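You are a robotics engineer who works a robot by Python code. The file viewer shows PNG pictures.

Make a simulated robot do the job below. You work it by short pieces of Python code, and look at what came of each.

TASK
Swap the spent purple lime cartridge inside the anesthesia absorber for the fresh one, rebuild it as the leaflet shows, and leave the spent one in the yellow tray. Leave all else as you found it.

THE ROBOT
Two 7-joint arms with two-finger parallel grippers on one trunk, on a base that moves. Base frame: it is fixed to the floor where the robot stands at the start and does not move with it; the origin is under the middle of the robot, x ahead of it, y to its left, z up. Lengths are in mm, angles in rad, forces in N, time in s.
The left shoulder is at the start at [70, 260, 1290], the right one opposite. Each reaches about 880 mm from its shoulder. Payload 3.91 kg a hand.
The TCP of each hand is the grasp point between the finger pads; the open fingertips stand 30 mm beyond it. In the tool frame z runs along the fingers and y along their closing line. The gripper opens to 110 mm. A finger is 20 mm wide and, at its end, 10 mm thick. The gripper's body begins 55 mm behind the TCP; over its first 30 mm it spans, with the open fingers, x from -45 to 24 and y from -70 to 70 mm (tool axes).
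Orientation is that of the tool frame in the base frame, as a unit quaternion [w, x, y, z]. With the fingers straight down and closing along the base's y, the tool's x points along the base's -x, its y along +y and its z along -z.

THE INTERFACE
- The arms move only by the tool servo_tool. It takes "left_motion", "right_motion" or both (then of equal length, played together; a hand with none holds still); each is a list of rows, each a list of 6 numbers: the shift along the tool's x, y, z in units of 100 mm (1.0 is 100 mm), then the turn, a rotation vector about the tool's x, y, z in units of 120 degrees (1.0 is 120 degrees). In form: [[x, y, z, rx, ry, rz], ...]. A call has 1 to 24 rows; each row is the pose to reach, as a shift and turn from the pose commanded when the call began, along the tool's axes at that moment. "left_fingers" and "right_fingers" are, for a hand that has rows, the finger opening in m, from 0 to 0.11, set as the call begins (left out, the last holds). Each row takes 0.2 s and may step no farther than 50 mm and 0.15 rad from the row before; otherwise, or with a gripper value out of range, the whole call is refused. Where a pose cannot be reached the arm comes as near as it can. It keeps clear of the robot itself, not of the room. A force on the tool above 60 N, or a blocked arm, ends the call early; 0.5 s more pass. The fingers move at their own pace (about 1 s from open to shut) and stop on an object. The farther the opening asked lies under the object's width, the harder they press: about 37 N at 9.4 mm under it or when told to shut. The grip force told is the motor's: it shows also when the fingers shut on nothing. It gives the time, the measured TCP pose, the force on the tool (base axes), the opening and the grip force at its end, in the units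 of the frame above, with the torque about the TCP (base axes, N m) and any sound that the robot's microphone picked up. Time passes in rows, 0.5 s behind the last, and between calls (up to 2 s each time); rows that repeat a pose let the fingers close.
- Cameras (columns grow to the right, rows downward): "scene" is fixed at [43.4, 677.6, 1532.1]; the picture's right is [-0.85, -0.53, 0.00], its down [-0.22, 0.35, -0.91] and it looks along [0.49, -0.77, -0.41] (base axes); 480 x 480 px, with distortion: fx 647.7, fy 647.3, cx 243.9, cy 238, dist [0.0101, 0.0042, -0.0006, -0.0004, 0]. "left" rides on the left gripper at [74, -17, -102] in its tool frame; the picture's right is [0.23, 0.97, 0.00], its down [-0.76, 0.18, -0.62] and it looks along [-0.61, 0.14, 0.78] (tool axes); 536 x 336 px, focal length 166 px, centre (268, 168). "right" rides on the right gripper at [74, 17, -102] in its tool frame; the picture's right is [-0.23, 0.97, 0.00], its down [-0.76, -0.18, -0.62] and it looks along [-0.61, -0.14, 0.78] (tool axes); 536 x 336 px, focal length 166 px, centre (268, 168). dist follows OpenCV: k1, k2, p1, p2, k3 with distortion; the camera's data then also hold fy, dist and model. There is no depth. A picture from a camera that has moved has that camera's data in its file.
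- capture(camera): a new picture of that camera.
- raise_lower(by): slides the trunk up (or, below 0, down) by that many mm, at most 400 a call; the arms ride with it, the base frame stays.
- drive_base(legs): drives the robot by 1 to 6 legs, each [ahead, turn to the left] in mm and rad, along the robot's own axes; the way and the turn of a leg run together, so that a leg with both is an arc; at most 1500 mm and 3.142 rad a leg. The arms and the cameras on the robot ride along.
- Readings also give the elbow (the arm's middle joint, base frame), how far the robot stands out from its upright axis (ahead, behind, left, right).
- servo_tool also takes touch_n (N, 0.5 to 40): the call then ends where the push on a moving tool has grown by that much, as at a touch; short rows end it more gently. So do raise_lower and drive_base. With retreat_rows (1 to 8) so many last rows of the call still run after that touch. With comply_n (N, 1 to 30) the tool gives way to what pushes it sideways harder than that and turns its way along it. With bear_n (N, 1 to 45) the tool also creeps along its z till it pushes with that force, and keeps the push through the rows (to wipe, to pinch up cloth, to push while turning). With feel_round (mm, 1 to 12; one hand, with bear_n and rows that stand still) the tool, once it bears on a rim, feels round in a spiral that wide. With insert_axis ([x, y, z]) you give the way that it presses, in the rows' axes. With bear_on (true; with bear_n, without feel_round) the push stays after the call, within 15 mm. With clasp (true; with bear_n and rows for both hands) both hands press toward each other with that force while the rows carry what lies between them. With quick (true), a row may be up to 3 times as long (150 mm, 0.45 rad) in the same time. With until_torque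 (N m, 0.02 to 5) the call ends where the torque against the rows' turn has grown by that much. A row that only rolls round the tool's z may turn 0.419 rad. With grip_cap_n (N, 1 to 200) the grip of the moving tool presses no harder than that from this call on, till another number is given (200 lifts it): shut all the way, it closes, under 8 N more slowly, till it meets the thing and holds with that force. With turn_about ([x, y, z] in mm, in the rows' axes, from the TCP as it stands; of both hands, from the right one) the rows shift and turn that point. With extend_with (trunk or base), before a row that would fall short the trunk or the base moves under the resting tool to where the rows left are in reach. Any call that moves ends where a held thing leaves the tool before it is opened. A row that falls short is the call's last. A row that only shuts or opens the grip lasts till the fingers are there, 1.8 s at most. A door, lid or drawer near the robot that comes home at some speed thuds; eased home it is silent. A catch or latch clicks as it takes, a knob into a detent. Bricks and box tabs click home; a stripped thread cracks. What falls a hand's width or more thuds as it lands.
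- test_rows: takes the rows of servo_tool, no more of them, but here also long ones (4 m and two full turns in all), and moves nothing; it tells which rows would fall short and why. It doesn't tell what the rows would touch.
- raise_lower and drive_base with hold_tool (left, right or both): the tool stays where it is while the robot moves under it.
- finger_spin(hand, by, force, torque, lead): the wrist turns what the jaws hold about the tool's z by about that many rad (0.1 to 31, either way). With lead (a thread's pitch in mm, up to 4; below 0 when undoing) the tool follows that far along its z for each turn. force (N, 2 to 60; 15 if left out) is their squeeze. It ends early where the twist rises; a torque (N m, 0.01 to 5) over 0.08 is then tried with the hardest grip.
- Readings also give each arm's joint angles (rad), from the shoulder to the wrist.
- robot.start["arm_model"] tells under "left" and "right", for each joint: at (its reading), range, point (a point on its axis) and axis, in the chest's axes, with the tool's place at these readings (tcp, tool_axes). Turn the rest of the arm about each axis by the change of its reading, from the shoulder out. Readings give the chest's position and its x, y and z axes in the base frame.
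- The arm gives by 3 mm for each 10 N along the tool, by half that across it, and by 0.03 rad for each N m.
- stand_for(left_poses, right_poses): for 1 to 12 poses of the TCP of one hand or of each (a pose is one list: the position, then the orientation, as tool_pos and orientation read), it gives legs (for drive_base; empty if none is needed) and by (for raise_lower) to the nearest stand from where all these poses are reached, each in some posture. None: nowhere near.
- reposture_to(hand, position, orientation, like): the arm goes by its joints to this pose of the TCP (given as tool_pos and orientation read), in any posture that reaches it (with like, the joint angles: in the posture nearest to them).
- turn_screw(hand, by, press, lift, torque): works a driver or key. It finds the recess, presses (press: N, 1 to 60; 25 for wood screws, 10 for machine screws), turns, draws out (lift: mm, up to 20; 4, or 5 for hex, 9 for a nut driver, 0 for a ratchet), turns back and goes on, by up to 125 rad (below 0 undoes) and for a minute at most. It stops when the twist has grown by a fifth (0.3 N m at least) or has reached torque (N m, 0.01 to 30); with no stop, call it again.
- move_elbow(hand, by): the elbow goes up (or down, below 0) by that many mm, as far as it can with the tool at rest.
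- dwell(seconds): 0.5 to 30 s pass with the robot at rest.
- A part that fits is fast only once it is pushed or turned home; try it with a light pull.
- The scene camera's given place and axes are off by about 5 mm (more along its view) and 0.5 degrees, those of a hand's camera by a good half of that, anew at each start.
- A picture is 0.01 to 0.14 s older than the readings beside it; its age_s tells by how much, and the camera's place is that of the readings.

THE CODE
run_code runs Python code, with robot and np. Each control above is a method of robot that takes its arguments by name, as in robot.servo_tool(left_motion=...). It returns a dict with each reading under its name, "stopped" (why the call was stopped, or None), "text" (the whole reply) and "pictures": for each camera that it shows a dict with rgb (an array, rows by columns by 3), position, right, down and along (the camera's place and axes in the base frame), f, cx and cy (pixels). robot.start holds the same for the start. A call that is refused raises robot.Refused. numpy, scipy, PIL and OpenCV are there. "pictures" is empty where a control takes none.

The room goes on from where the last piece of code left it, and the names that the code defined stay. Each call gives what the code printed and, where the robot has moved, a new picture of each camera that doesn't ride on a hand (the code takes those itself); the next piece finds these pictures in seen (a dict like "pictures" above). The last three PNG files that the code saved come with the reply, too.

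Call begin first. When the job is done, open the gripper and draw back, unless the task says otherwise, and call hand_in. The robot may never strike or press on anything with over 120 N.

Request:
begin()

```text
The code runs in /workdir/runs/start0.
t: 0.0
left_tool_pos: [486.5, -40.2, 1234.8]
left_orientation: [0.0, -0.001, 1.0, 0.0]
left_force: [-0.8, -0.2, 0.3]
left_ft_torque: [0.03, 0.02, 0.02]
left_gripper_width: 110.0
left_grasp_force: 0.2
left_joint angles: [2.414, -0.176, -2.157, 1.515, -0.836, 0.864, -2.939]
left_elbow: [328.5, 167.8, 1553.9]
right_tool_pos: [350.3, -526.8, 1192.2]
right_orientation: [0.001, 0.0, 1.0, 0.0]
right_force: [-0.7, -0.1, 0.0]
right_ft_torque: [0.0, 0.0, -0.03]
right_gripper_width: 110.1
right_grasp_force: 0.2
right_joint angles: [-0.061, 2.316, -0.126, 2.086, -0.997, 0.539, 2.224]
right_elbow: [115.0, -542.9, 1538.9]
trunk travel left (down, up): [-800.0, 140.0]
robot x, y, heading: [1.4, -1.3, 0.002]
stands out: [536.0, 284.0, 326.0, 621.0]
chest position: [1.0, -0.1, 1288.7]
chest axes: [[1.0, 0.0, -0.0001], [0.0, 1.0, 0.0003], [0.0001, -0.0003, 1.0]]
at 0 s; pictures: scene
```

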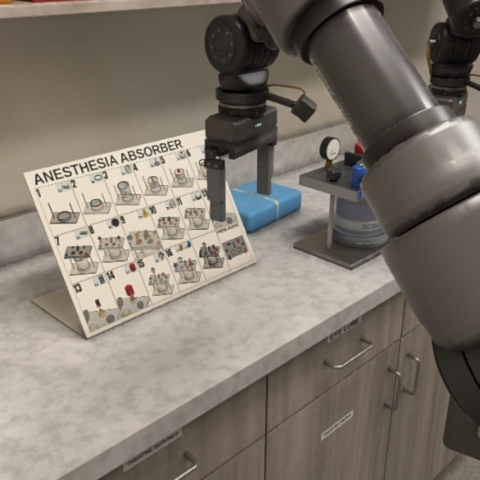

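```python
from PIL import Image
import json
print(robot.start.keys())
print(json.dumps(robot.start['arm_model'],default=str))
for c in ['left','right','scene']:
    r=robot.capture(camera=c)
    p=r['pictures'][c]
    print(c,{k:v for k,v in p.items() if k!='rgb'})
    im=Image.fromarray(p['rgb']); im=im.resize((im.width*2,im.height*2),Image.LANCZOS); im.save(c+'.png')
```

```text
dict_keys(['stopped', 'text', 't', 'left_tool_pos', 'left_orientation', 'left_force', 'left_ft_torque', 'left_gripper_width', 'left_grasp_force', 'left_joint angles', 'left_elbow', 'right_tool_pos', 'right_orientation', 'right_force', 'right_ft_torque', 'right_gripper_width', 'right_grasp_force', 'right_joint angles', 'right_elbow', 'trunk travel left (down, up)', 'robot x, y, heading', 'stands out', 'chest position', 'chest axes', 'pictures', 'arm_model'])
{"left": {"at": [2.41344, -0.17663, -2.15653, 1.51547, -0.83601, 0.86394, -2.93983], "range": [[-1.15192, 2.96706], [-0.40143, 2.56563], [-2.56563, 2.56563], [0.03491, 2.51327], [-1.46608, 1.46608], [-2.00713, 2.00713], [-3.00197, 3.00197]], "point": [[69.8, 188.1, 0.0], [69.8, 260.5, 0.0], [144.2, 240.6, 83.4], [327.5, 168.6, 263.3], [428.6, -27.8, 185.8], [486.4, -39.5, 135.4], [486.4, -39.5, 80.4]], "axis": [[0.0, -1.0, 0.0003], [-0.7465, 0.0002, 0.6654], [-0.655, 0.1755, -0.7349], [0.6867, 0.5441, -0.4821], [-0.6366, 0.1299, -0.7601], [0.1999, 0.9798, 0.0], [0.0003, -0.0001, 1.0]], "slides": [false, false, false, false, false, false, false], "tcp": [486.3, -39.5, -54.6], "tool_axes": [[-1.0, -0.0005, 0.0003], [-0.0005, 1.0, 0.0001], [-0.0003, 0.0001, -1.0]]}, "right": {"at": [-0.06074, 2.31623, -0.12619, 2.08602, -0.99606, 0.54, 2.22337], "range": [[-1.15192, 2.96706], [-0.40143, 2.56563], [-2.56563, 2.56563], [0.03491, 2.51327], [-1.46608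, 1.46608], [-2.00713, 2.00713], [-3.00197, 3.00197]], "point": [[69.8, -187.4, 0.1], [69.8, -259.8, 0.2], [74.5, -343.2, 77.0], [115.9, -540.4, 251.7], [326.2, -494.8, 159.5], [350.4, -526.5, 93.0], [350.4, -526.5, 38.0]], "axis": [[0.0, -1.0, 0.0003], [-0.9982, 0.0, 0.0606], [0.0411, -0.7346, 0.6773], [0.1697, 0.6731, 0.7198], [0.5208, -0.6813, 0.5143], [0.7945, 0.6073, 0.0], [0.0001, -0.0002, -1.0]], "slides": [false, false, false, false, false, false, false], "tcp": [350.4, -526.5, -97.0], "tool_axes": [[-1.0, -0.0001, -0.0001], [-0.0001, 1.0, -0.0002], [0.0001, -0.0002, -1.0]]}}
left {'position': array([ 414. ,  -58.6, 1336.3]), 'right': array([-2.280e-01,  9.736e-01,  8.000e-04]), 'down': array([0.7615, 0.1778, 0.6234]), 'along': array([ 0.6068,  0.1428, -0.7819]), 'f': 166.5, 'cx': 268.0, 'cy': 168.0, 'age_s': 0.092}
right {'position': array([ 277.7, -509.9, 1295.9]), 'right': array([2.272e-01, 9.739e-01, 6.000e-04]), 'down': array([ 0.7611, -0.1781,  0.6237]), 'along': array([ 0.6075, -0.1413, -0.7816]), 'f': 166.5, 'cx': 268.0, 'cy': 168.0, 'age_s': 0.1}
scene {'position': array([  43.4,  677.6, 1532.1]), 'right': array([-0.8471, -0.5314,  0.    ]), 'down': array([-0.217 ,  0.3459, -0.9128]), 'along': array([ 0.4851, -0.7733, -0.4083]), 'f': 647.7, 'cx': 243.9, 'cy': 238.0, 'fy': 647.3, 'dist': array([ 0.0101,  0.0042, -0.0006, -0.0004,  0.    ]), 'model': 'radial', 'age_s': 0.106}
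at 0 s; pictures: left.png, right.png, scene.png
```

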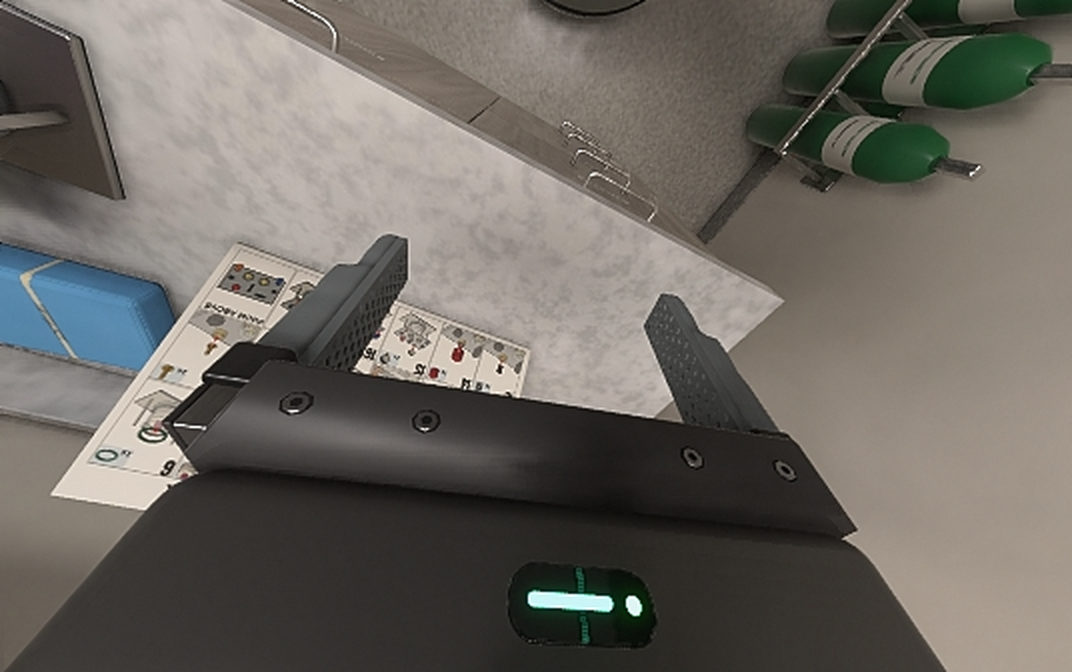

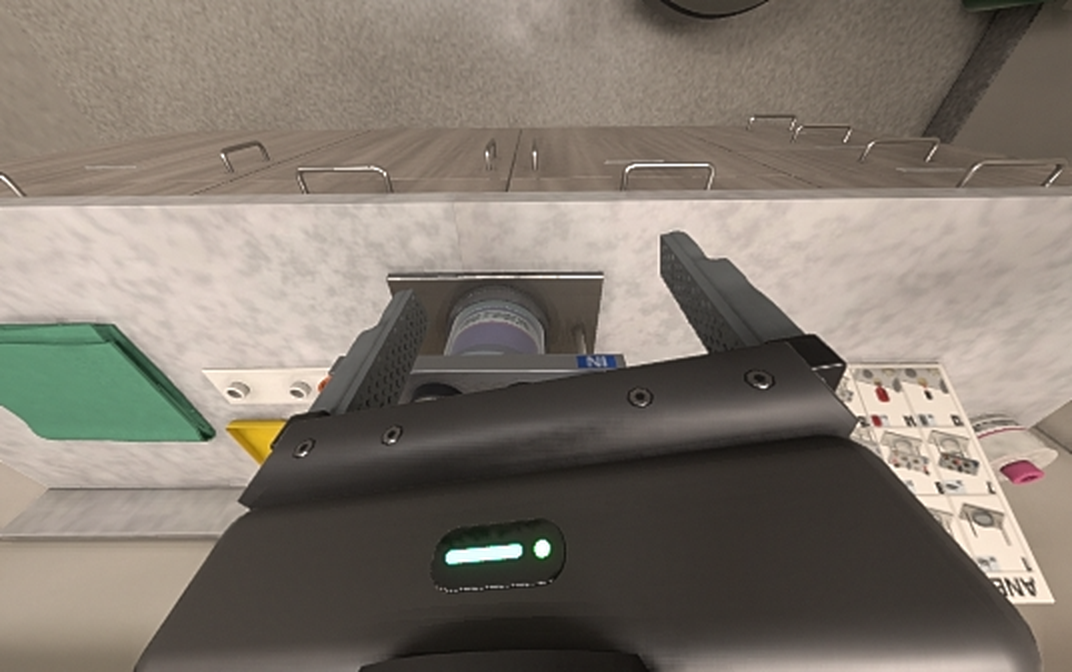

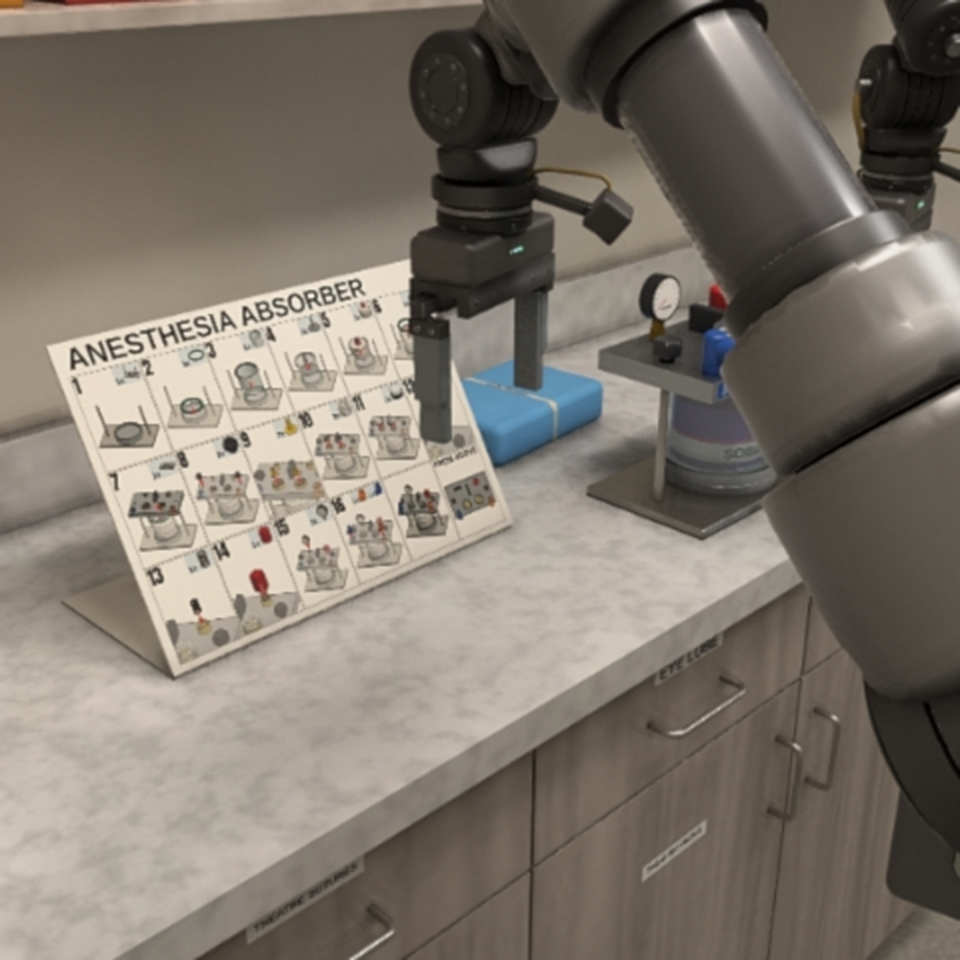

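```python
import numpy as np, cv2, pickle
from scipy.spatial.transform import Rotation as Rot, Slerp
from PIL import Image, ImageDraw
np.set_printoptions(precision=3,suppress=True,linewidth=160)
S={'last':robot.start}
def q2R(q): return Rot.from_quat([q[1],q[2],q[3],q[0]]).as_matrix()
def R2q(R):
    q=Rot.from_matrix(R).as_quat(); return [float(q[3]),float(q[0]),float(q[1]),float(q[2])]
PICS={}
def cap(c,name=None):
    r=robot.capture(camera=c); p=r['pictures'][c]
    if name: PICS[name]=p
    return p
def ray(p,u,v):
    if 'dist' in p:
        K=np.array([[p['f'],0,p['cx']],[0,p['fy'],p['cy']],[0,0,1]])
        x,y=cv2.undistortPoints(np.array([[[u,v]]],float),K,np.array(p['dist']))[0,0]
    else:
        x=(u-p['cx'])/p['f']; y=(v-p['cy'])/p['f']
    d=np.array(p['along'])+x*np.array(p['right'])+y*np.array(p['down'])
    return np.array(p['position'],float),d/np.linalg.norm(d)
def onz(p,u,v,z):
    o,d=ray(p,u,v); return o+d*(z-o[2])/d[2]
def proj(p,X):
    d=np.array(X,float)-p['position']; z=d@p['along']
    return np.array([p['cx']+p['f']*(d@p['right'])/z, p['cy']+p['f']*(d@p['down'])/z])
def tri(*obs):
    A=np.zeros((3,3));b=np.zeros(3);rs=[]
    for p,u,v in obs:
        o,d=ray(p,u,v);M=np.eye(3)-np.outer(d,d);A+=M;b+=M@o;rs.append((o,M))
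    X=np.linalg.solve(A,b)
    return X,[round(float(np.linalg.norm(M@(X-o))),1) for o,M in rs]
L0=cap('left','L0');R0=cap('right','R0');S0=cap('scene','S0')
print(robot.capture(camera='left').keys())
# base corner near-left, leaflet corners
print('base FL',tri((L0,123/2,198/2),(S0,703/2,540/2)))
print('base FL',tri((L0,123/2,198/2),(S0,588/2,492/2)))
print('base FL',tri((L0,80/2,36/2),(S0,703/2,536/2),(R0,603/2,274/2)))
print('leaf br',tri((L0,238/2,243/2),(S0,512/2,526/2)))
print('leaf bl',tri((L0,530/2,348/2),(S0,175/2,676/2),(R0,940/2,363/2)))
print('leaf tl',tri((S0,48/2,346/2),(R0,1055/2,602/2)))
```

```text
dict_keys(['stopped', 'text', 'taken', 'pictures'])
base FL (array([ 594.404, -550.206,  882.467]), [64.3, 64.3])
base FL (array([ 650.966, -515.711,  915.59 ]), [5.8, 5.8])
base FL (array([ 491.325, -472.468,  921.418]), [6.0, 6.4, 0.8])
leaf br (array([ 686.909, -406.241,  907.642]), [4.7, 4.7])
leaf bl (array([768.088,  18.05 , 919.217]), [4.8, 5.3, 3.1])
leaf tl (array([ 913.374,  -10.574, 1183.14 ]), [1.6, 1.6])
at 0 s; pictures: none, as the robot has not moved
```

```python
for n,u,v in [('edge',0,205),('edge',536,197),('edge',1072,197),('base FR',388,277),('base FL',603,277),('strip',203,370),('yellow',228,424),('green',112,325),('green',215,437),('back',30,490),('bottle',1000,440)]:
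    print(n,onz(R0,u/2,v/2,912))
for n,u,v in [('edge',230,5),('edge',783,300),('back',40,375)]:
    print(n,onz(L0,u/2,v/2,912))
for n,u,v in [('edge',135,958),('edge',800,555),('back',10,520),('back',600,340),('blue',500,466),('blue',603,415),('leafback',63,602)]:
    print(n,onz(S0,u/2,v/2,912))
print(robot.start['text'])
```

```text
edge [  256.182 -1121.957   912.   ]
edge [ 384.477 -534.57   912.   ]
edge [519.443  43.518 912.   ]
base FR [ 437.594 -743.323  912.   ]
base FL [ 500.798 -472.798  912.   ]
strip [  522.412 -1115.46    912.   ]
yellow [  649.881 -1187.208   912.   ]
green [  417.818 -1167.509   912.   ]
green [  678.641 -1244.105   912.   ]
back [  754.974 -1833.554   912.   ]
bottle [1038.837  250.139  912.   ]
edge [ 431.969 -339.57   912.   ]
edge [591.658 364.219 912.   ]
back [1032.803 -827.358  912.   ]
edge [569.805 262.545 912.   ]
edge [ 401.221 -498.714  912.   ]
back [1157.837 -121.116  912.   ]
back [  905.804 -1020.585   912.   ]
blue [ 783.346 -529.339  912.   ]
blue [ 756.343 -742.964  912.   ]
leafback [968.233 -28.05  912.   ]
t: 0.0
left_tool_pos: [486.5, -40.2, 1234.8]
left_orientation: [0.0, -0.001, 1.0, 0.0]
left_force: [-0.8, -0.2, 0.3]
left_ft_torque: [0.03, 0.02, 0.02]
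left_gripper_width: 110.0
left_grasp_force: 0.2
left_joint angles: [2.414, -0.176, -2.157, 1.515, -0.836, 0.864, -2.939]
left_elbow: [328.5, 167.8, 1553.9]
right_tool_pos: [350.3, -526.8, 1192.2]
right_orientation: [0.001, 0.0, 1.0, 0.0]
right_force: [-0.7, -0.1, 0.0]
right_ft_torque: [0.0, 0.0, -0.03]
right_gripper_width: 110.1
right_grasp_force: 0.2
right_joint angles: [-0.061, 2.316, -0.126, 2.086, -0.997, 0.539, 2.224]
right_elbow: [115.0, -542.9, 1538.9]
trunk travel left (down, up): [-800.0, 140.0]
robot x, y, heading: [1.4, -1.3, 0.002]
stands out: [536.0, 284.0, 326.0, 621.0]
chest position: [1.0, -0.1, 1288.7]
chest axes: [[1.0, 0.0, -0.0001], [0.0, 1.0, 0.0003], [0.0001, -0.0003, 1.0]]
at 0 s; pictures: none, as the robot has not moved
```

```python
TH=-0.224
C=Rot.from_euler('z',TH).as_matrix()   # counter frame -> base
def c2b(p): return C@np.array(p,float)
def b2c(p): return C.T@np.array(p,float)
RD=np.diag([-1.,1.,-1.])
def ori(yaw=0,tilt=0,roll=0):
    # counter-frame orientation: down, tilt (deg, fingers swing ahead), then yaw (deg about z); roll about tool z
    return Rot.from_euler('z',yaw,degrees=True).as_matrix()@Rot.from_euler('y',-tilt,degrees=True).as_matrix()@RD@Rot.from_euler('z',roll,degrees=True).as_matrix()
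def upd(r):
    if 'left_tool_pos' in r or 'right_tool_pos' in r:
        d=dict(S['last']); d.update(r); S['last']=d
    return r
def pose(h):
    r=S['last']; return b2c(r[h+'_tool_pos']), C.T@q2R(r[h+'_orientation'])
def rep(h,r=None):
    r=r or S['last']; p,R=pose(h)
    print(h,'t',r['t'],'p',p.round(1),'z',R[:,2].round(3),'y',R[:,1].round(3),'F',b2c(r[h+'_force']).round(1),'T',b2c(r[h+'_ft_torque']).round(2),'w',r[h+'_gripper_width'],'g',r[h+'_grasp_force'],'| stop:',r['stopped'])
def mkrows(h,way,step=40,astep=0.13,p0=None,R0=None):
    if p0 is None: p0,R0=pose(h)
    rows=[];pp,Rp=p0,R0
    for p,R in way:
        p=pp if p is None else np.array(p,float); R=Rp if R is None else R
        rv=Rot.from_matrix(Rp.T@R).as_rotvec()
        n=max(1,int(np.ceil(np.linalg.norm(p-pp)/step)),int(np.ceil(np.linalg.norm(rv)/astep)))
        for i in range(1,n+1):
            pi=pp+(p-pp)*i/n; Ri=Rp@Rot.from_rotvec(rv*i/n).as_matrix()
            rows.append((pi,Ri))
        pp,Rp=p,R
    return rows
def torows(poses,p0,R0):
    return [[float(x) for x in np.r_[R0.T@(p-p0)/100, Rot.from_matrix(R0.T@R).as_rotvec()/(2*np.pi/3)]] for p,R in poses]
def extra(r):
    keys=('t:','left_','right_','trunk travel','robot x','stands out','chest ','at ')
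    return [l for l in r['text'].split('\n') if not l.startswith(keys)]
def go(h,p=None,R=None,way=None,fingers=None,step=40,astep=0.13,hold=0,quiet=False,**kw):
    way=way or [(p,R)]
    ps=mkrows(h,way,step,astep); ps+= [ps[-1]]*hold
    tgt=ps[-1]
    while ps:
        ch,ps=ps[:20],ps[20:]
        p0,R0=pose(h)
        a={h+'_motion':torows(ch,p0,R0)}
        if fingers is not None: a[h+'_fingers']=fingers/1000
        r=upd(robot.servo_tool(**a,**kw))
        e=extra(r)
        if e and not quiet: print('  ',e)
        if r['stopped']: break
    p1,R1=pose(h)
    err=np.linalg.norm(p1-tgt[0]); aerr=np.linalg.norm(Rot.from_matrix(R1.T@tgt[1]).as_rotvec())
    if not quiet or r['stopped'] or err>4:
        rep(h,r); print('   err %.1f mm %.3f rad'%(err,aerr),'q',np.array(r[h+'_joint angles']).round(2))
    return r
def test(h,p=None,R=None,way=None):
    way=way or [(p,R)]
    ps=mkrows(h,way,100,0.4); p0,R0=pose(h)
    r=robot.test_rows(**{h+'_motion':torows(ps[:24],p0,R0)}); print(r['text'])
    return r
def snap(c,name,scale=2,rot=True,save=True):
    p=dict(cap(c))
    # store in counter frame
    for k in ('position','right','down','along'): p[k]=b2c(p[k])
    if c!='scene' and rot:
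        p['rgb']=p['rgb'][::-1,::-1].copy(); p['right']=-p['right']; p['down']=-p['down']
        H,W=p['rgb'].shape[:2]; p['cx']=W-p['cx']; p['cy']=H-p['cy']
    PICS[name]=p
    if save:
        im=Image.fromarray(p['rgb']); im=im.resize((im.width*scale,im.height*scale),Image.LANCZOS); im.save(name+'.png')
    return p
rep('left');rep('right')
test('right',[420,-440,1300],ori(0,40))
go('right',[420,-440,1300],ori(0,40))
snap('right','r1');
```

```text
left t 0.0 p [ 483.3   68.9 1234.8] z [ 0.  0. -1.] y [-0.224  0.975  0.   ] F [-0.7 -0.4  0.3] T [0.02 0.03 0.02] w 110.0 g 0.2 | stop: None
right t 0.0 p [ 458.6 -435.8 1192.2] z [ 0.002  0.    -1.   ] y [-0.222  0.975  0.   ] F [-0.7 -0.3  0. ] T [ 0.    0.   -0.03] w 110.1 g 0.2 | stop: None
every row is in reach
   ["right joints allow a turn about the tool's z of: [0.524, -5.411]"]
right t 1.8 p [ 419.2 -439.1 1301.3] z [ 0.641  0.005 -0.767] y [-0.003  1.     0.003] F [ 0.  -0.1 -0.3] T [-0.01  0.03 -0.01] w 110.1 g 0.1 | stop: None
   err 1.7 mm 0.005 rad q [ 0.78  2.32 -0.35  2.43 -0.96  0.23  2.52]
at 2 s; pictures: scene, r1.png
```

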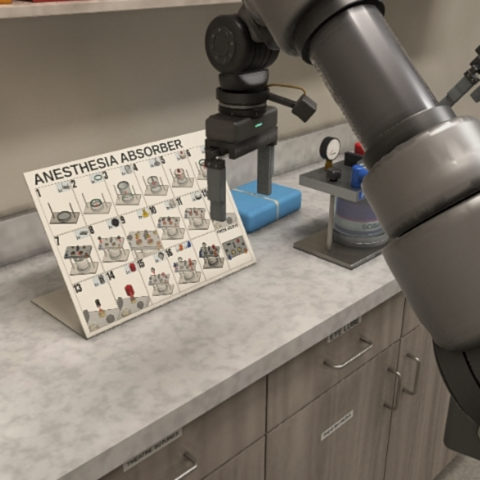

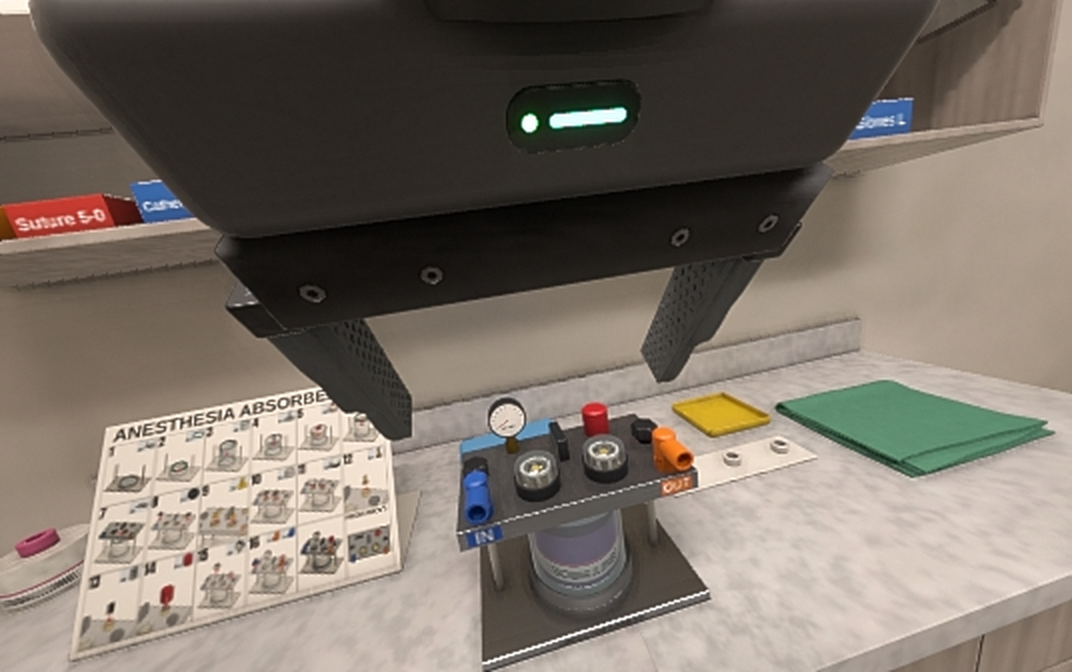

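```python
r=upd(robot.drive_base(legs=[[0,TH-0.002],[120,0]])); print(r['text'])
go('left',[600,60,1200],ori(0,35))
snap('left','l1');snap('right','r2');
```

```text
t: 4.5
left_tool_pos: [580.7, -175.3, 1235.9]
left_orientation: [0.0, 0.113, 0.994, 0.0]
left_force: [0.5, 0.1, 0.1]
left_ft_torque: [-0.03, 0.02, 0.0]
left_gripper_width: 110.0
left_grasp_force: 0.1
left_joint angles: [2.414, -0.176, -2.157, 1.515, -0.836, 0.866, -2.941]
left_elbow: [472.9, 61.8, 1552.9]
right_tool_pos: [301.7, -606.7, 1301.6]
right_orientation: [0.333, 0.21, 0.916, -0.075]
right_force: [-0.4, 0.2, 0.9]
right_ft_torque: [-0.01, -0.04, 0.02]
right_gripper_width: 110.1
right_grasp_force: 0.0
right_joint angles: [0.782, 2.32, -0.358, 2.429, -0.962, 0.225, 2.519]
right_elbow: [-88.0, -539.3, 1483.8]
trunk travel left (down, up): [-800.0, 140.0]
robot x, y, heading: [115.2, -29.2, -0.23]
stands out: [535.0, 284.0, 326.0, 627.0]
chest position: [116.0, -26.6, 1289.5]
chest axes: [[0.9742, -0.2255, 0.0009], [0.2255, 0.9742, 0.0002], [-0.0009, 0.0, 1.0]]
   ["left joints allow a turn about the tool's z of: [0.349, -5.585]"]
left t 5.9 p [ 599.5   60.6 1199.7] z [ 0.576 -0.006 -0.817] y [ 0.001  1.    -0.006] F [-0.3  0.7  0. ] T [ 0.01  0.01 -0.01] w 110.0 g 0.0 | stop: None
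   err 0.8 mm 0.007 rad q [ 2.52 -0.03 -2.18  2.21 -0.88 -0.07 -2.6 ]
at 6 s; pictures: scene, l1.png, r2.png
```

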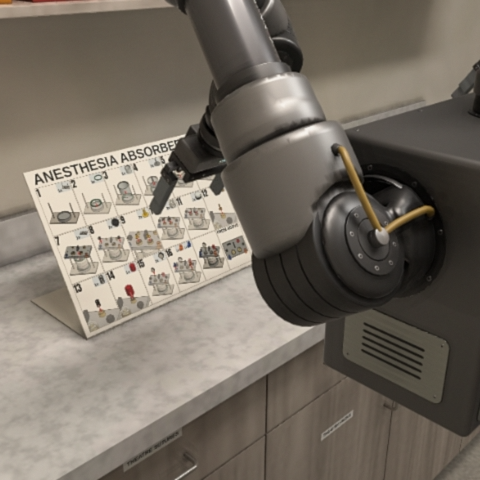

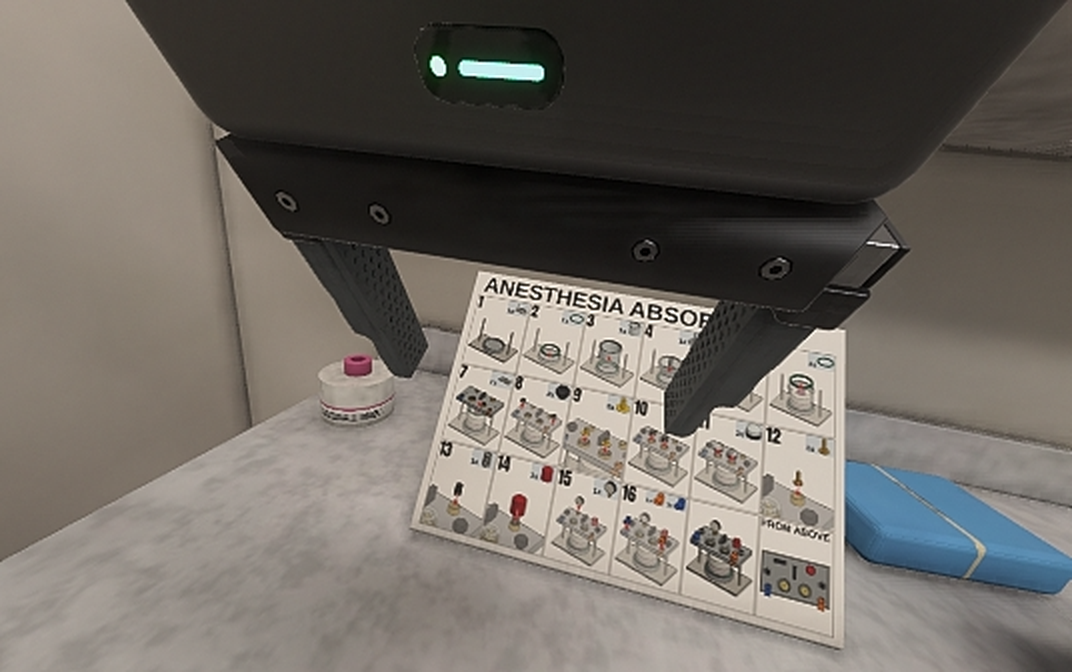

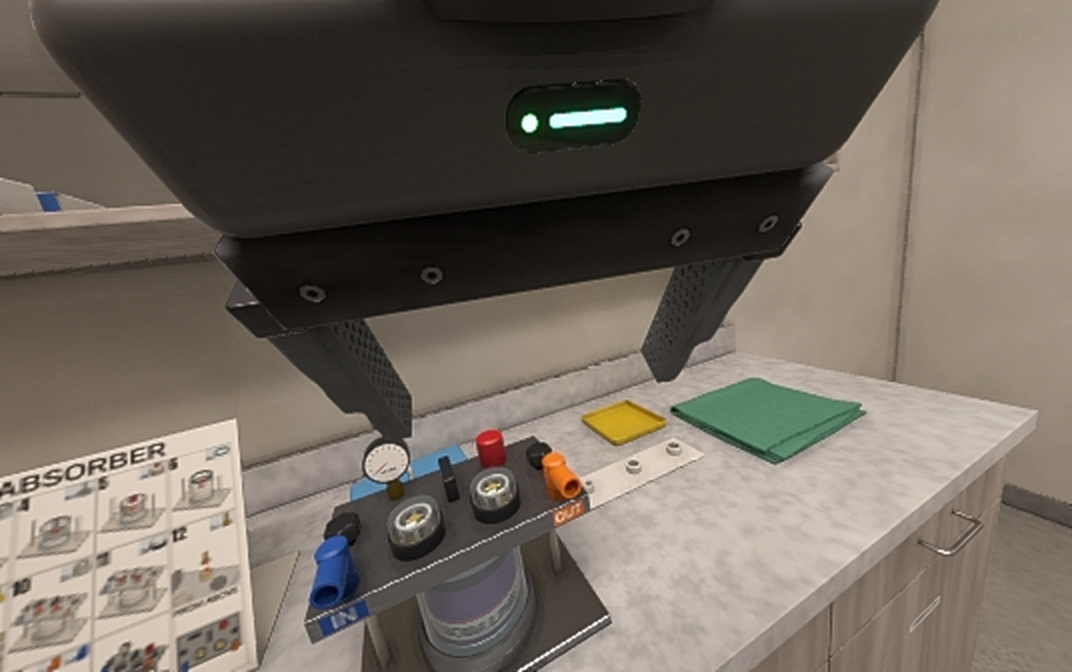

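```python
for n in ['L0','R0','S0']:
    for k in ('position','right','down','along'): PICS[n][k]=b2c(PICS[n][k])
P=PICS
def T(*o,s=2): return tri(*[(P[n],u/s,v/s) for n,u,v in o])
bl=T(('l1',411,528),('S0',175,676),('L0',530,348),('r1',69,657));print(bl)
br=T(('l1',843,648),('S0',512,526),('L0',238,243),('r1',402,570));print(br)
tl=T(('l1',479,271),('S0',48,346),('r1',106,428));print(tl)
tr=T(('l1',845,329),('L0',52,494),('r2',235,419));print(tr)
bl,br,tl,tr=bl[0],br[0],tl[0],tr[0]
ex=(br-bl+tr-tl);LW=np.linalg.norm(ex)/2;ex/=2*LW
ey=(tl-bl+tr-br);LH=np.linalg.norm(ey)/2;ey/=2*LH
ey-=ex*(ex@ey);ey/=np.linalg.norm(ey)
nin=np.cross(ey,ex);O=(bl+br+tl+tr)/4-ex*LW/2-ey*LH/2
print(LW,LH,ex,ey,nin,O)
def leafpose(s,t,d=152):
    R=np.c_[-ey,-ex,nin]
    cam=O+ex*s+ey*t-nin*d
    return cam-R@np.array([74,-17,-102]),R
def rect(p,s0,s1,t0,t1,k=4):
    ss,tt=np.meshgrid(np.arange(s0,s1,1/k),np.arange(t1,t0,-1/k))
    X=O+ss[...,None]*ex+tt[...,None]*ey-p['position']
    z=X@p['along'];u=p['cx']+p['f']*(X@p['right'])/z-0.5;v=p['cy']+p['f']*(X@p['down'])/z-0.5
    return cv2.remap(p['rgb'],u.astype('f4'),v.astype('f4'),cv2.INTER_LANCZOS4)
p,R=leafpose(75,190,200);print(p,np.linalg.det(R))
test('left',p,R)
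```

```text
(array([747.145, 187.858, 919.131]), [2.7, 4.1, 5.2, 3.5])
(array([ 749.423, -236.151,  917.661]), [4.7, 7.5, 3.4, 1.0])
(array([ 897.373,  190.195, 1182.623]), [1.9, 0.7, 2.5])
(array([ 891.584, -234.667, 1184.986]), [2.0, 0.3, 2.1])
424.4392335699449 303.0149471857794 [-0.004 -1.     0.001] [ 0.482 -0.001  0.876] [ 0.876 -0.004 -0.482] [749.164 189.189 918.168]
[ 790.452  131.311 1196.753] 1.0
every row is in reach
at 6 s; pictures: scene
```

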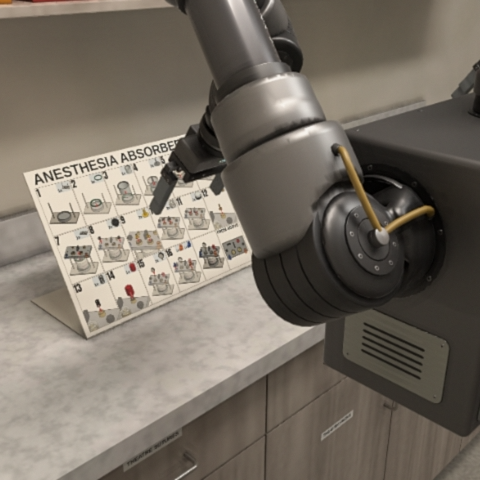

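```python
go('left',*leafpose(75,195,200))
go('left',*leafpose(75,195,152),touch_n=3)
p=snap('left','lf0')
Image.fromarray(rect(p,0,215,180,290,5)).save('lf0r.png')
```

```text
["left joints allow a turn about the tool's z of: [0.0, -6.283]"]
left t 7.7 p [ 793.   131.8 1201.9] z [ 0.873  0.002 -0.488] y [0.002 1.    0.007] F [-0.7  0.8  0.2] T [-0.01 -0.    0.02] w 110.0 g 0.1 | stop: None
   err 1.0 mm 0.011 rad q [ 2.29  0.07 -2.5   1.87 -0.71 -0.58 -3.01]
   ['left hand out of reach, approached as far as the arm can: row 1 (row 1: joint 3, 7 at its end (1 is at the shoulder); short by 9.0 mm and 0.0 rad)', "left joints allow a turn about the tool's z of: [0.0, -6.283]"]
left t 8.7 p [ 805.8  129.6 1192.7] z [ 0.875 -0.001 -0.484] y [0.001 1.    0.   ] F [0.1 0.1 0.4] T [ 0.   -0.02  0.01] w 110.0 g 0.0 | stop: None
   err 32.6 mm 0.003 rad q [ 2.27  0.04 -2.55  1.82 -0.65 -0.57 -3.02]
at 9 s; pictures: scene, lf0.png, lf0r.png
```

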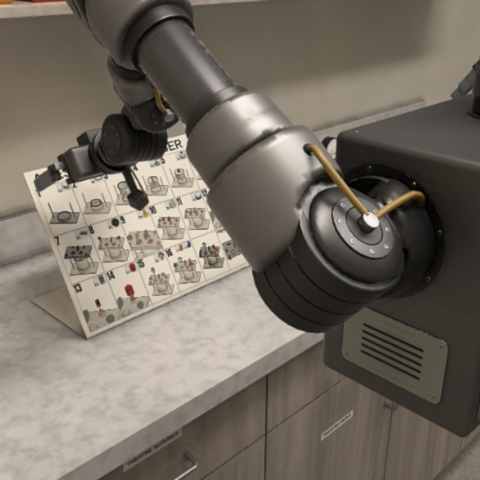

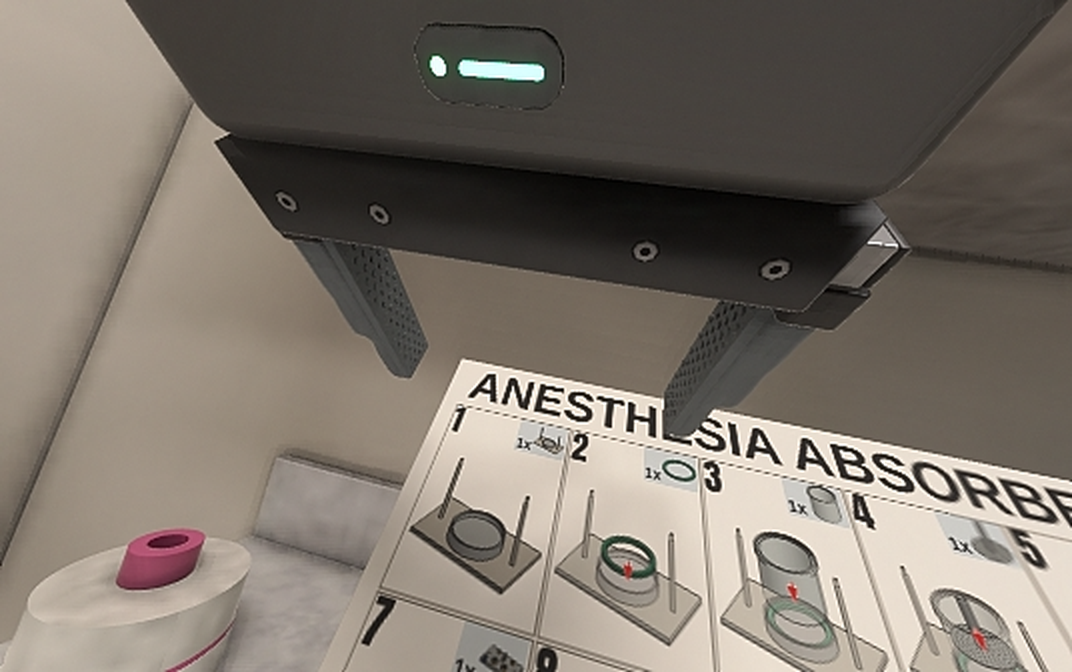

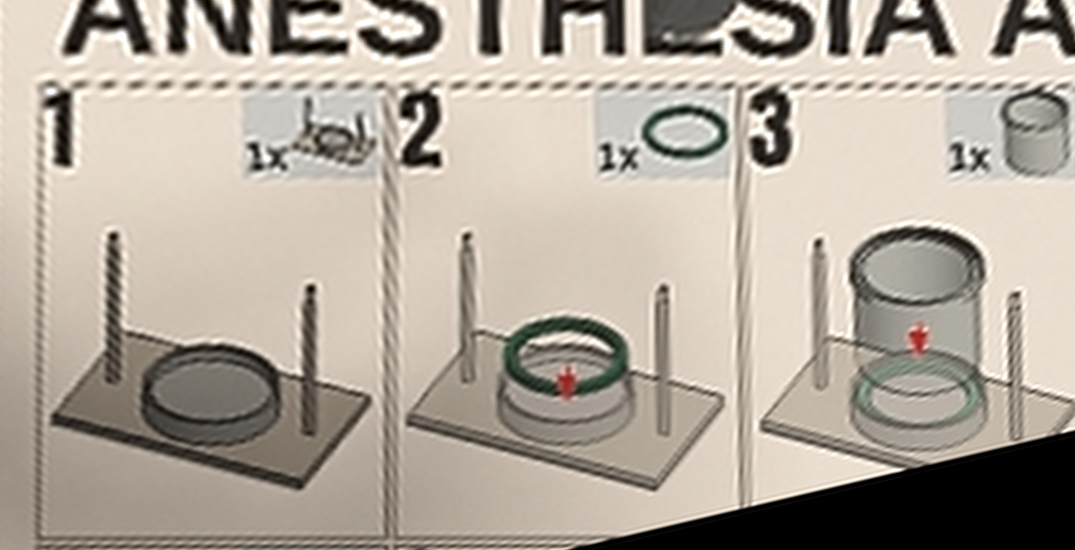

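```python
from scipy.optimize import least_squares
AM=robot.start['arm_model']
def fk(h,q,pts=False):
    m=AM[h];R=np.eye(3);t=np.zeros(3);Pp=[]
    for i in range(7):
        a=np.array(m['axis'][i]);a=a/np.linalg.norm(a);p=np.array(m['point'][i])
        Pp.append(R@p+t)
        Ri=Rot.from_rotvec(a*(q[i]-m['at'][i])).as_matrix()
        t=t+R@(p-Ri@p);R=R@Ri
    tp=R@np.array(m['tcp'])+t;TR=R@np.array(m['tool_axes']).T
    return (tp,TR,np.array(Pp)) if pts else (tp,TR)
def chest():
    r=S['last'];return b2c(r['chest position']),C.T@np.array(r['chest axes']).T
def fkc(h,q,ch=None):
    cp,cR=ch or chest();p,R,Pp=fk(h,q,True);return cp+cR@p,cR@R,Pp@cR.T+cp
for h in ['left','right']:
    p,R,Pp=fkc(h,S['last'][h+'_joint angles']);print(p,pose(h)[0],Pp[3],b2c(S['last'][h+'_elbow']))
def ik(h,p,R,q0,ch=None,w=0.0):
    cp,cR=ch or chest();pl=cR.T@(np.array(p)-cp);Rl=cR.T@R
    rg=np.array(AM[h]['range']);mid=rg.mean(1);half=(rg[:,1]-rg[:,0])/2
    def f(q):
        a,B=fk(h,q);return np.r_[(a-pl)/100,Rot.from_matrix(Rl.T@B).as_rotvec()*2,w*((q-mid)/half)**3]
    s=least_squares(f,np.clip(q0,rg[:,0]+.02,rg[:,1]-.02),bounds=(rg[:,0]+.01,rg[:,1]-.01),max_nfev=60)
    return s.x,np.linalg.norm(s.fun[:6]),np.min(np.minimum(s.x-rg[:,0],rg[:,1]-s.x))
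def iks(h,p,R,n=14,ch=None,seed=0,show=True):
    rs=np.random.RandomState(seed);rg=np.array(AM[h]['range']);out=[]
    for i in range(n):
        q,e,m=ik(h,p,R,rs.uniform(rg[:,0],rg[:,1]),ch,0.03)
        if e<0.02 and not any(np.abs(q-o[0]).max()<0.2 for o in out): out.append((q,e,m))
    out.sort(key=lambda o:-o[2])
    if show:
        for q,e,m in out: print(q.round(2),'margin %.2f'%m,'elbow',fkc(h,q,ch)[2][3].round(0))
    return out
import time;t0=time.time()
for s,t in [(75,195),(350,195),(75,10),(350,10)]:
    print(s,t);iks('left',*leafpose(s,t))
print(time.time()-t0)
```

```text
[ 807.053  132.383 1191.816] [ 805.835  129.64  1192.7  ] [ 497.083  259.237 1513.488] [ 495.57   257.105 1513.9  ]
[ 429.405 -522.115 1301.817] [ 428.858 -523.311 1302.3  ] [  32.303 -542.857 1487.524] [  31.1   -545.726 1485.2  ]
75 195
[ 0.88  0.12 -0.44  1.72 -0.44 -1.5   0.9 ] margin 0.51 elbow [ 501.  293. 1072.]
[ 0.86  0.12 -0.54  1.73  0.07 -1.5   0.48] margin 0.51 elbow [ 495.  288. 1064.]
[ 1.6   0.39 -1.44  1.63 -1.2  -0.94  2.56] margin 0.26 elbow [ 553.  375. 1304.]
350 195
[ 1.3  -0.28 -1.07  1.03 -0.4  -1.38  1.48] margin 0.12 elbow [ 538.  128. 1210.]
75 10
[ 0.82  0.46 -1.28  1.91  0.58 -1.37  0.74] margin 0.60 elbow [ 455.  402. 1056.]
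[ 0.73  0.38 -1.2   1.89  0.86 -1.34  0.37] margin 0.60 elbow [ 441.  375. 1028.]
[ 0.55  0.19 -0.9   1.87  1.06 -1.23 -0.16] margin 0.41 elbow [403. 306. 977.]
[ 1.78  0.13 -2.34  1.88 -0.97 -1.07 -2.95] margin 0.05 elbow [ 565.  288. 1345.]
350 10
[ 1.07 -0.18 -1.5   1.29  0.07 -1.47  1.44] margin 0.22 elbow [ 514.  161. 1116.]
8.058552742004395
at 9 s; pictures: none, as the robot has not moved
```

```python
go('left',[680,130,1150],ori(0,50))
r=upd(robot.raise_lower(by=110));rep('left');print(r['chest position'],r['trunk travel left (down, up)'])
for s,t in [(75,195),(350,195),(75,10),(350,10)]:
    print(s,t);iks('left',*leafpose(s,t),n=10)
print('now');iks('left',*pose('left'));
```

```text
["left joints allow a turn about the tool's z of: [0.349, -5.76]"]
left t 10.0 p [ 681.3  129.1 1149.9] z [ 0.769  0.002 -0.64 ] y [0.    1.    0.003] F [-0.5 -0.1 -0.3] T [-0.01 -0.02  0.03] w 110.0 g 0.1 | stop: None
   err 1.6 mm 0.005 rad q [ 2.21  0.13 -2.26  2.2  -1.1  -0.6  -2.7 ]
left t 11.9 p [ 682.9  129.  1258. ] z [ 0.769  0.002 -0.64 ] y [0.    1.    0.003] F [-0.   1.5 -0.3] T [-0.03  0.01  0.  ] w 110.0 g 0.0 | stop: None
[117.1, -28.5, 1398.0] [-910.0, 30.0]
75 195
[ 0.93  0.37 -0.92  1.66 -0.37 -1.26  1.32] margin 0.75 elbow [ 493.  373. 1198.]
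[ 0.84  0.32 -0.82  1.67 -0.15 -1.27  1.01] margin 0.72 elbow [ 478.  355. 1169.]
[ 0.7   0.15 -0.65  1.66  0.38 -1.26  0.3 ] margin 0.55 elbow [ 452.  294. 1124.]
350 195
[ 1.19 -0.25 -1.3   0.98 -0.16 -1.25  1.46] margin 0.15 elbow [ 527.  134. 1271.]
75 10
[ 0.58  0.38 -1.19  1.68  0.69 -1.05  0.58] margin 0.78 elbow [ 400.  370. 1101.]
[ 0.45  0.29 -0.98  1.68  0.68 -0.99  0.37] margin 0.69 elbow [ 369.  341. 1073.]
350 10
[ 0.93 -0.24 -1.67  1.02  0.35 -1.25  1.34] margin 0.17 elbow [ 479.  139. 1181.]
now
[ 2.18  0.16 -2.21  2.19 -1.15 -0.6  -2.72] margin 0.28 elbow [ 511.  291. 1600.]
[ 0.82  0.27 -0.8   2.21  0.33 -2.    0.52] margin 0.01 elbow [ 476.  335. 1160.]
at 12 s; pictures: scene
```

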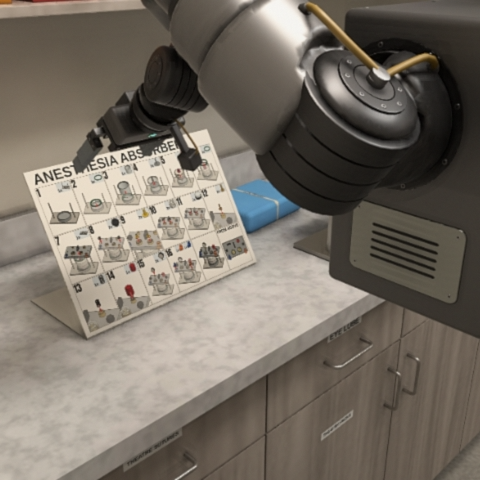

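```python
def preview(h,q1,q0=None,n=8):
    q0=np.array(S['last'][h+'_joint angles']) if q0 is None else q0
    for s in np.linspace(0,1,n):
        p,R,Pp=fkc(h,q0+(q1-q0)*s);print('  tcp',p.round(0),'z',R[:,2].round(2),'wrist',Pp[5].round(0),'elb',Pp[3].round(0))
def repost(h,p,R,q):
    r=upd(robot.reposture_to(hand=h,position=[float(x) for x in c2b(p)],orientation=R2q(C@R),like=[float(x) for x in q]))
    rep(h,r);print('  q',np.array(r[h+'_joint angles']).round(2),extra(r));return r
go('left',[600,200,1200],ori(0,50))
o=iks('left',[660,200,1120],ori(0,65))
q,e,m=ik('left',[660,200,1120],ori(0,65),[0.6,0.4,-0.9,2.1,0.3,-1.3,0.8],w=0.03);print(q,e,m)
preview('left',q)
```

```text
['left hand out of reach, approached as far as the arm can: row 4 (row 4: joint 3, 4 at its end (1 is at the shoulder); short by 12.0 mm and 0.0 rad)', "left joints allow a turn about the tool's z of: [0.698, -5.236]"]
left t 13.2 p [ 607.6  194.9 1206.5] z [ 0.763  0.005 -0.646] y [-0.007  1.    -0.001] F [0.  0.  0.7] T [0. 0. 0.] w 110.0 g 0.0 | stop: None
   err 11.2 mm 0.009 rad q [ 2.19 -0.03 -2.57  2.51 -1.09 -0.92 -2.27]
[ 0.14  0.08 -0.51  2.22  0.95 -1.09 -0.54] margin 0.29 elbow [ 270.  273. 1030.]
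[ 1.33  0.67 -1.84  2.22 -0.76 -1.52  2.54] margin 0.29 elbow [ 496.  469. 1319.]
[ 0.14   0.076 -0.508  2.221  0.948 -1.091 -0.536] 0.0008589123677889343 0.29224662820004665
  tcp [ 607.  195. 1206.] z [ 0.76  0.   -0.65] wrist [ 462.  194. 1329.] elb [ 512.  229. 1600.]
  tcp [ 501.   36. 1123.] z [ 0.46 -0.41 -0.79] wrist [ 414.  114. 1273.] elb [ 554.  228. 1504.]
  tcp [ 401. -101. 1154.] z [ 0.18 -0.76 -0.62] wrist [ 366.   44. 1273.] elb [ 569.  229. 1402.]
  tcp [ 375. -181. 1258.] z [ 0.13 -0.95 -0.27] wrist [ 351.    1. 1310.] elb [ 556.  233. 1301.]
  tcp [ 446. -183. 1354.] z [ 0.34 -0.94  0.04] wrist [ 381.   -4. 1347.] elb [ 516.  239. 1207.]
  tcp [ 569. -106. 1369.] z [ 0.67 -0.73  0.12] wrist [ 441.   33. 1346.] elb [ 453.  248. 1127.]
  tcp [ 664.   33. 1278.] z [ 0.92 -0.39 -0.07] wrist [ 490.  106. 1292.] elb [ 369.  260. 1066.]
  tcp [ 660.  200. 1120.] z [ 0.91 -0.   -0.42] wrist [ 488.  200. 1200.] elb [ 270.  273. 1030.]
at 13 s; pictures: scene
```

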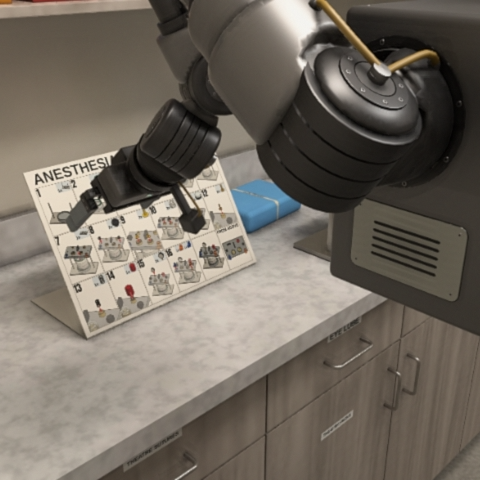

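```python
q,e,m=ik('left',[625,230,1160],ori(0,75),[0.14,0.08,-0.5,2.2,0.9,-1.1,-0.5],w=0.03);print(q,e,m)
try:
    repost('left',[625,230,1160],ori(0,75),q)
except robot.Refused as e: print('refused',e)
```

```text
[ 0.016  0.169 -0.453  2.392  0.759 -0.982 -0.375] 0.000675846176222785 0.12083132931091534
left t 19.0 p [ 624.9  228.8 1160.5] z [ 0.967 -0.002 -0.257] y [ 0.002  1.    -0.001] F [-0.5  0.3  0.3] T [ 0.   -0.01 -0.01] w 110.0 g 0.1 | stop: None
  q [ 1.13  0.76 -1.54  2.4  -1.17 -1.75  2.72] []
at 19 s; pictures: scene
```

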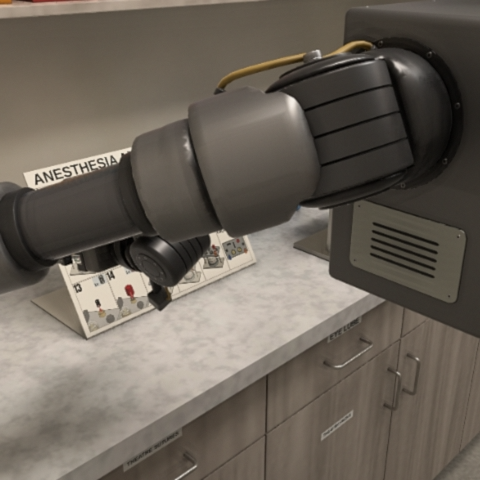

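```python
go('left',*leafpose(110,175,200))
go('left',*leafpose(110,175,152),touch_n=3)
p=snap('left','lf1',save=False)
Image.fromarray(rect(p,0,215,175,280,5)).save('a.png')
for s,n in [(215,'b'),(320,'c')]:
    r=go('left',*leafpose(s,175,152),step=25)
    if r['stopped']:break
    p=snap('left','lf1'+n,save=False)
    Image.fromarray(rect(p,s-105,s+110,175,280,5)).save(n+'.png')
```

```text
["left joints allow a turn about the tool's z of: [6.283, -3.665]"]
left t 20.7 p [ 782.8   98.3 1181.8] z [ 0.877 -0.001 -0.48 ] y [0.001 1.    0.001] F [-0.5  0.4  0.6] T [-0.02  0.01 -0.02] w 110.0 g 0.1 | stop: None
   err 2.7 mm 0.005 rad q [ 1.    0.34 -0.98  1.79 -0.86 -1.4   1.87]
   ["left joints allow a turn about the tool's z of: [6.109, -3.316]"]
left t 23.1 p [ 825.    95.4 1159.5] z [ 0.874 -0.004 -0.486] y [ 0.002  1.    -0.004] F [ 0.4 -0.6 -0.4] T [ 0.01 -0.04 -0.03] w 110.0 g 0.0 | stop: None
   err 1.2 mm 0.005 rad q [ 1.16  0.37 -1.29  1.6  -0.6  -1.22  1.87]
   ["left joints allow a turn about the tool's z of: [6.283, -3.142]"]
left t 24.7 p [ 824.    -9.3 1162.6] z [ 0.876 -0.006 -0.481] y [0.008 1.    0.002] F [-0.3  0.  -0.6] T [-0.02 -0.    0.  ] w 110.0 g 0.0 | stop: None
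   err 2.1 mm 0.005 rad q [ 1.2   0.12 -1.33  1.42 -0.56 -1.29  1.87]
   ["left joints allow a turn about the tool's z of: [5.934, -2.618]"]
left t 26.8 p [ 825.2 -114.1 1158.8] z [ 0.876  0.001 -0.481] y [0.001 1.    0.002] F [ 0.  -0.1 -0.3] T [ 0.    0.   -0.04] w 110.0 g 0.0 | stop: None
   err 2.1 mm 0.005 rad q [ 1.24 -0.16 -1.41  1.09 -0.45 -1.25  1.84]
at 27 s; pictures: scene, a.png, b.png, c.png
```

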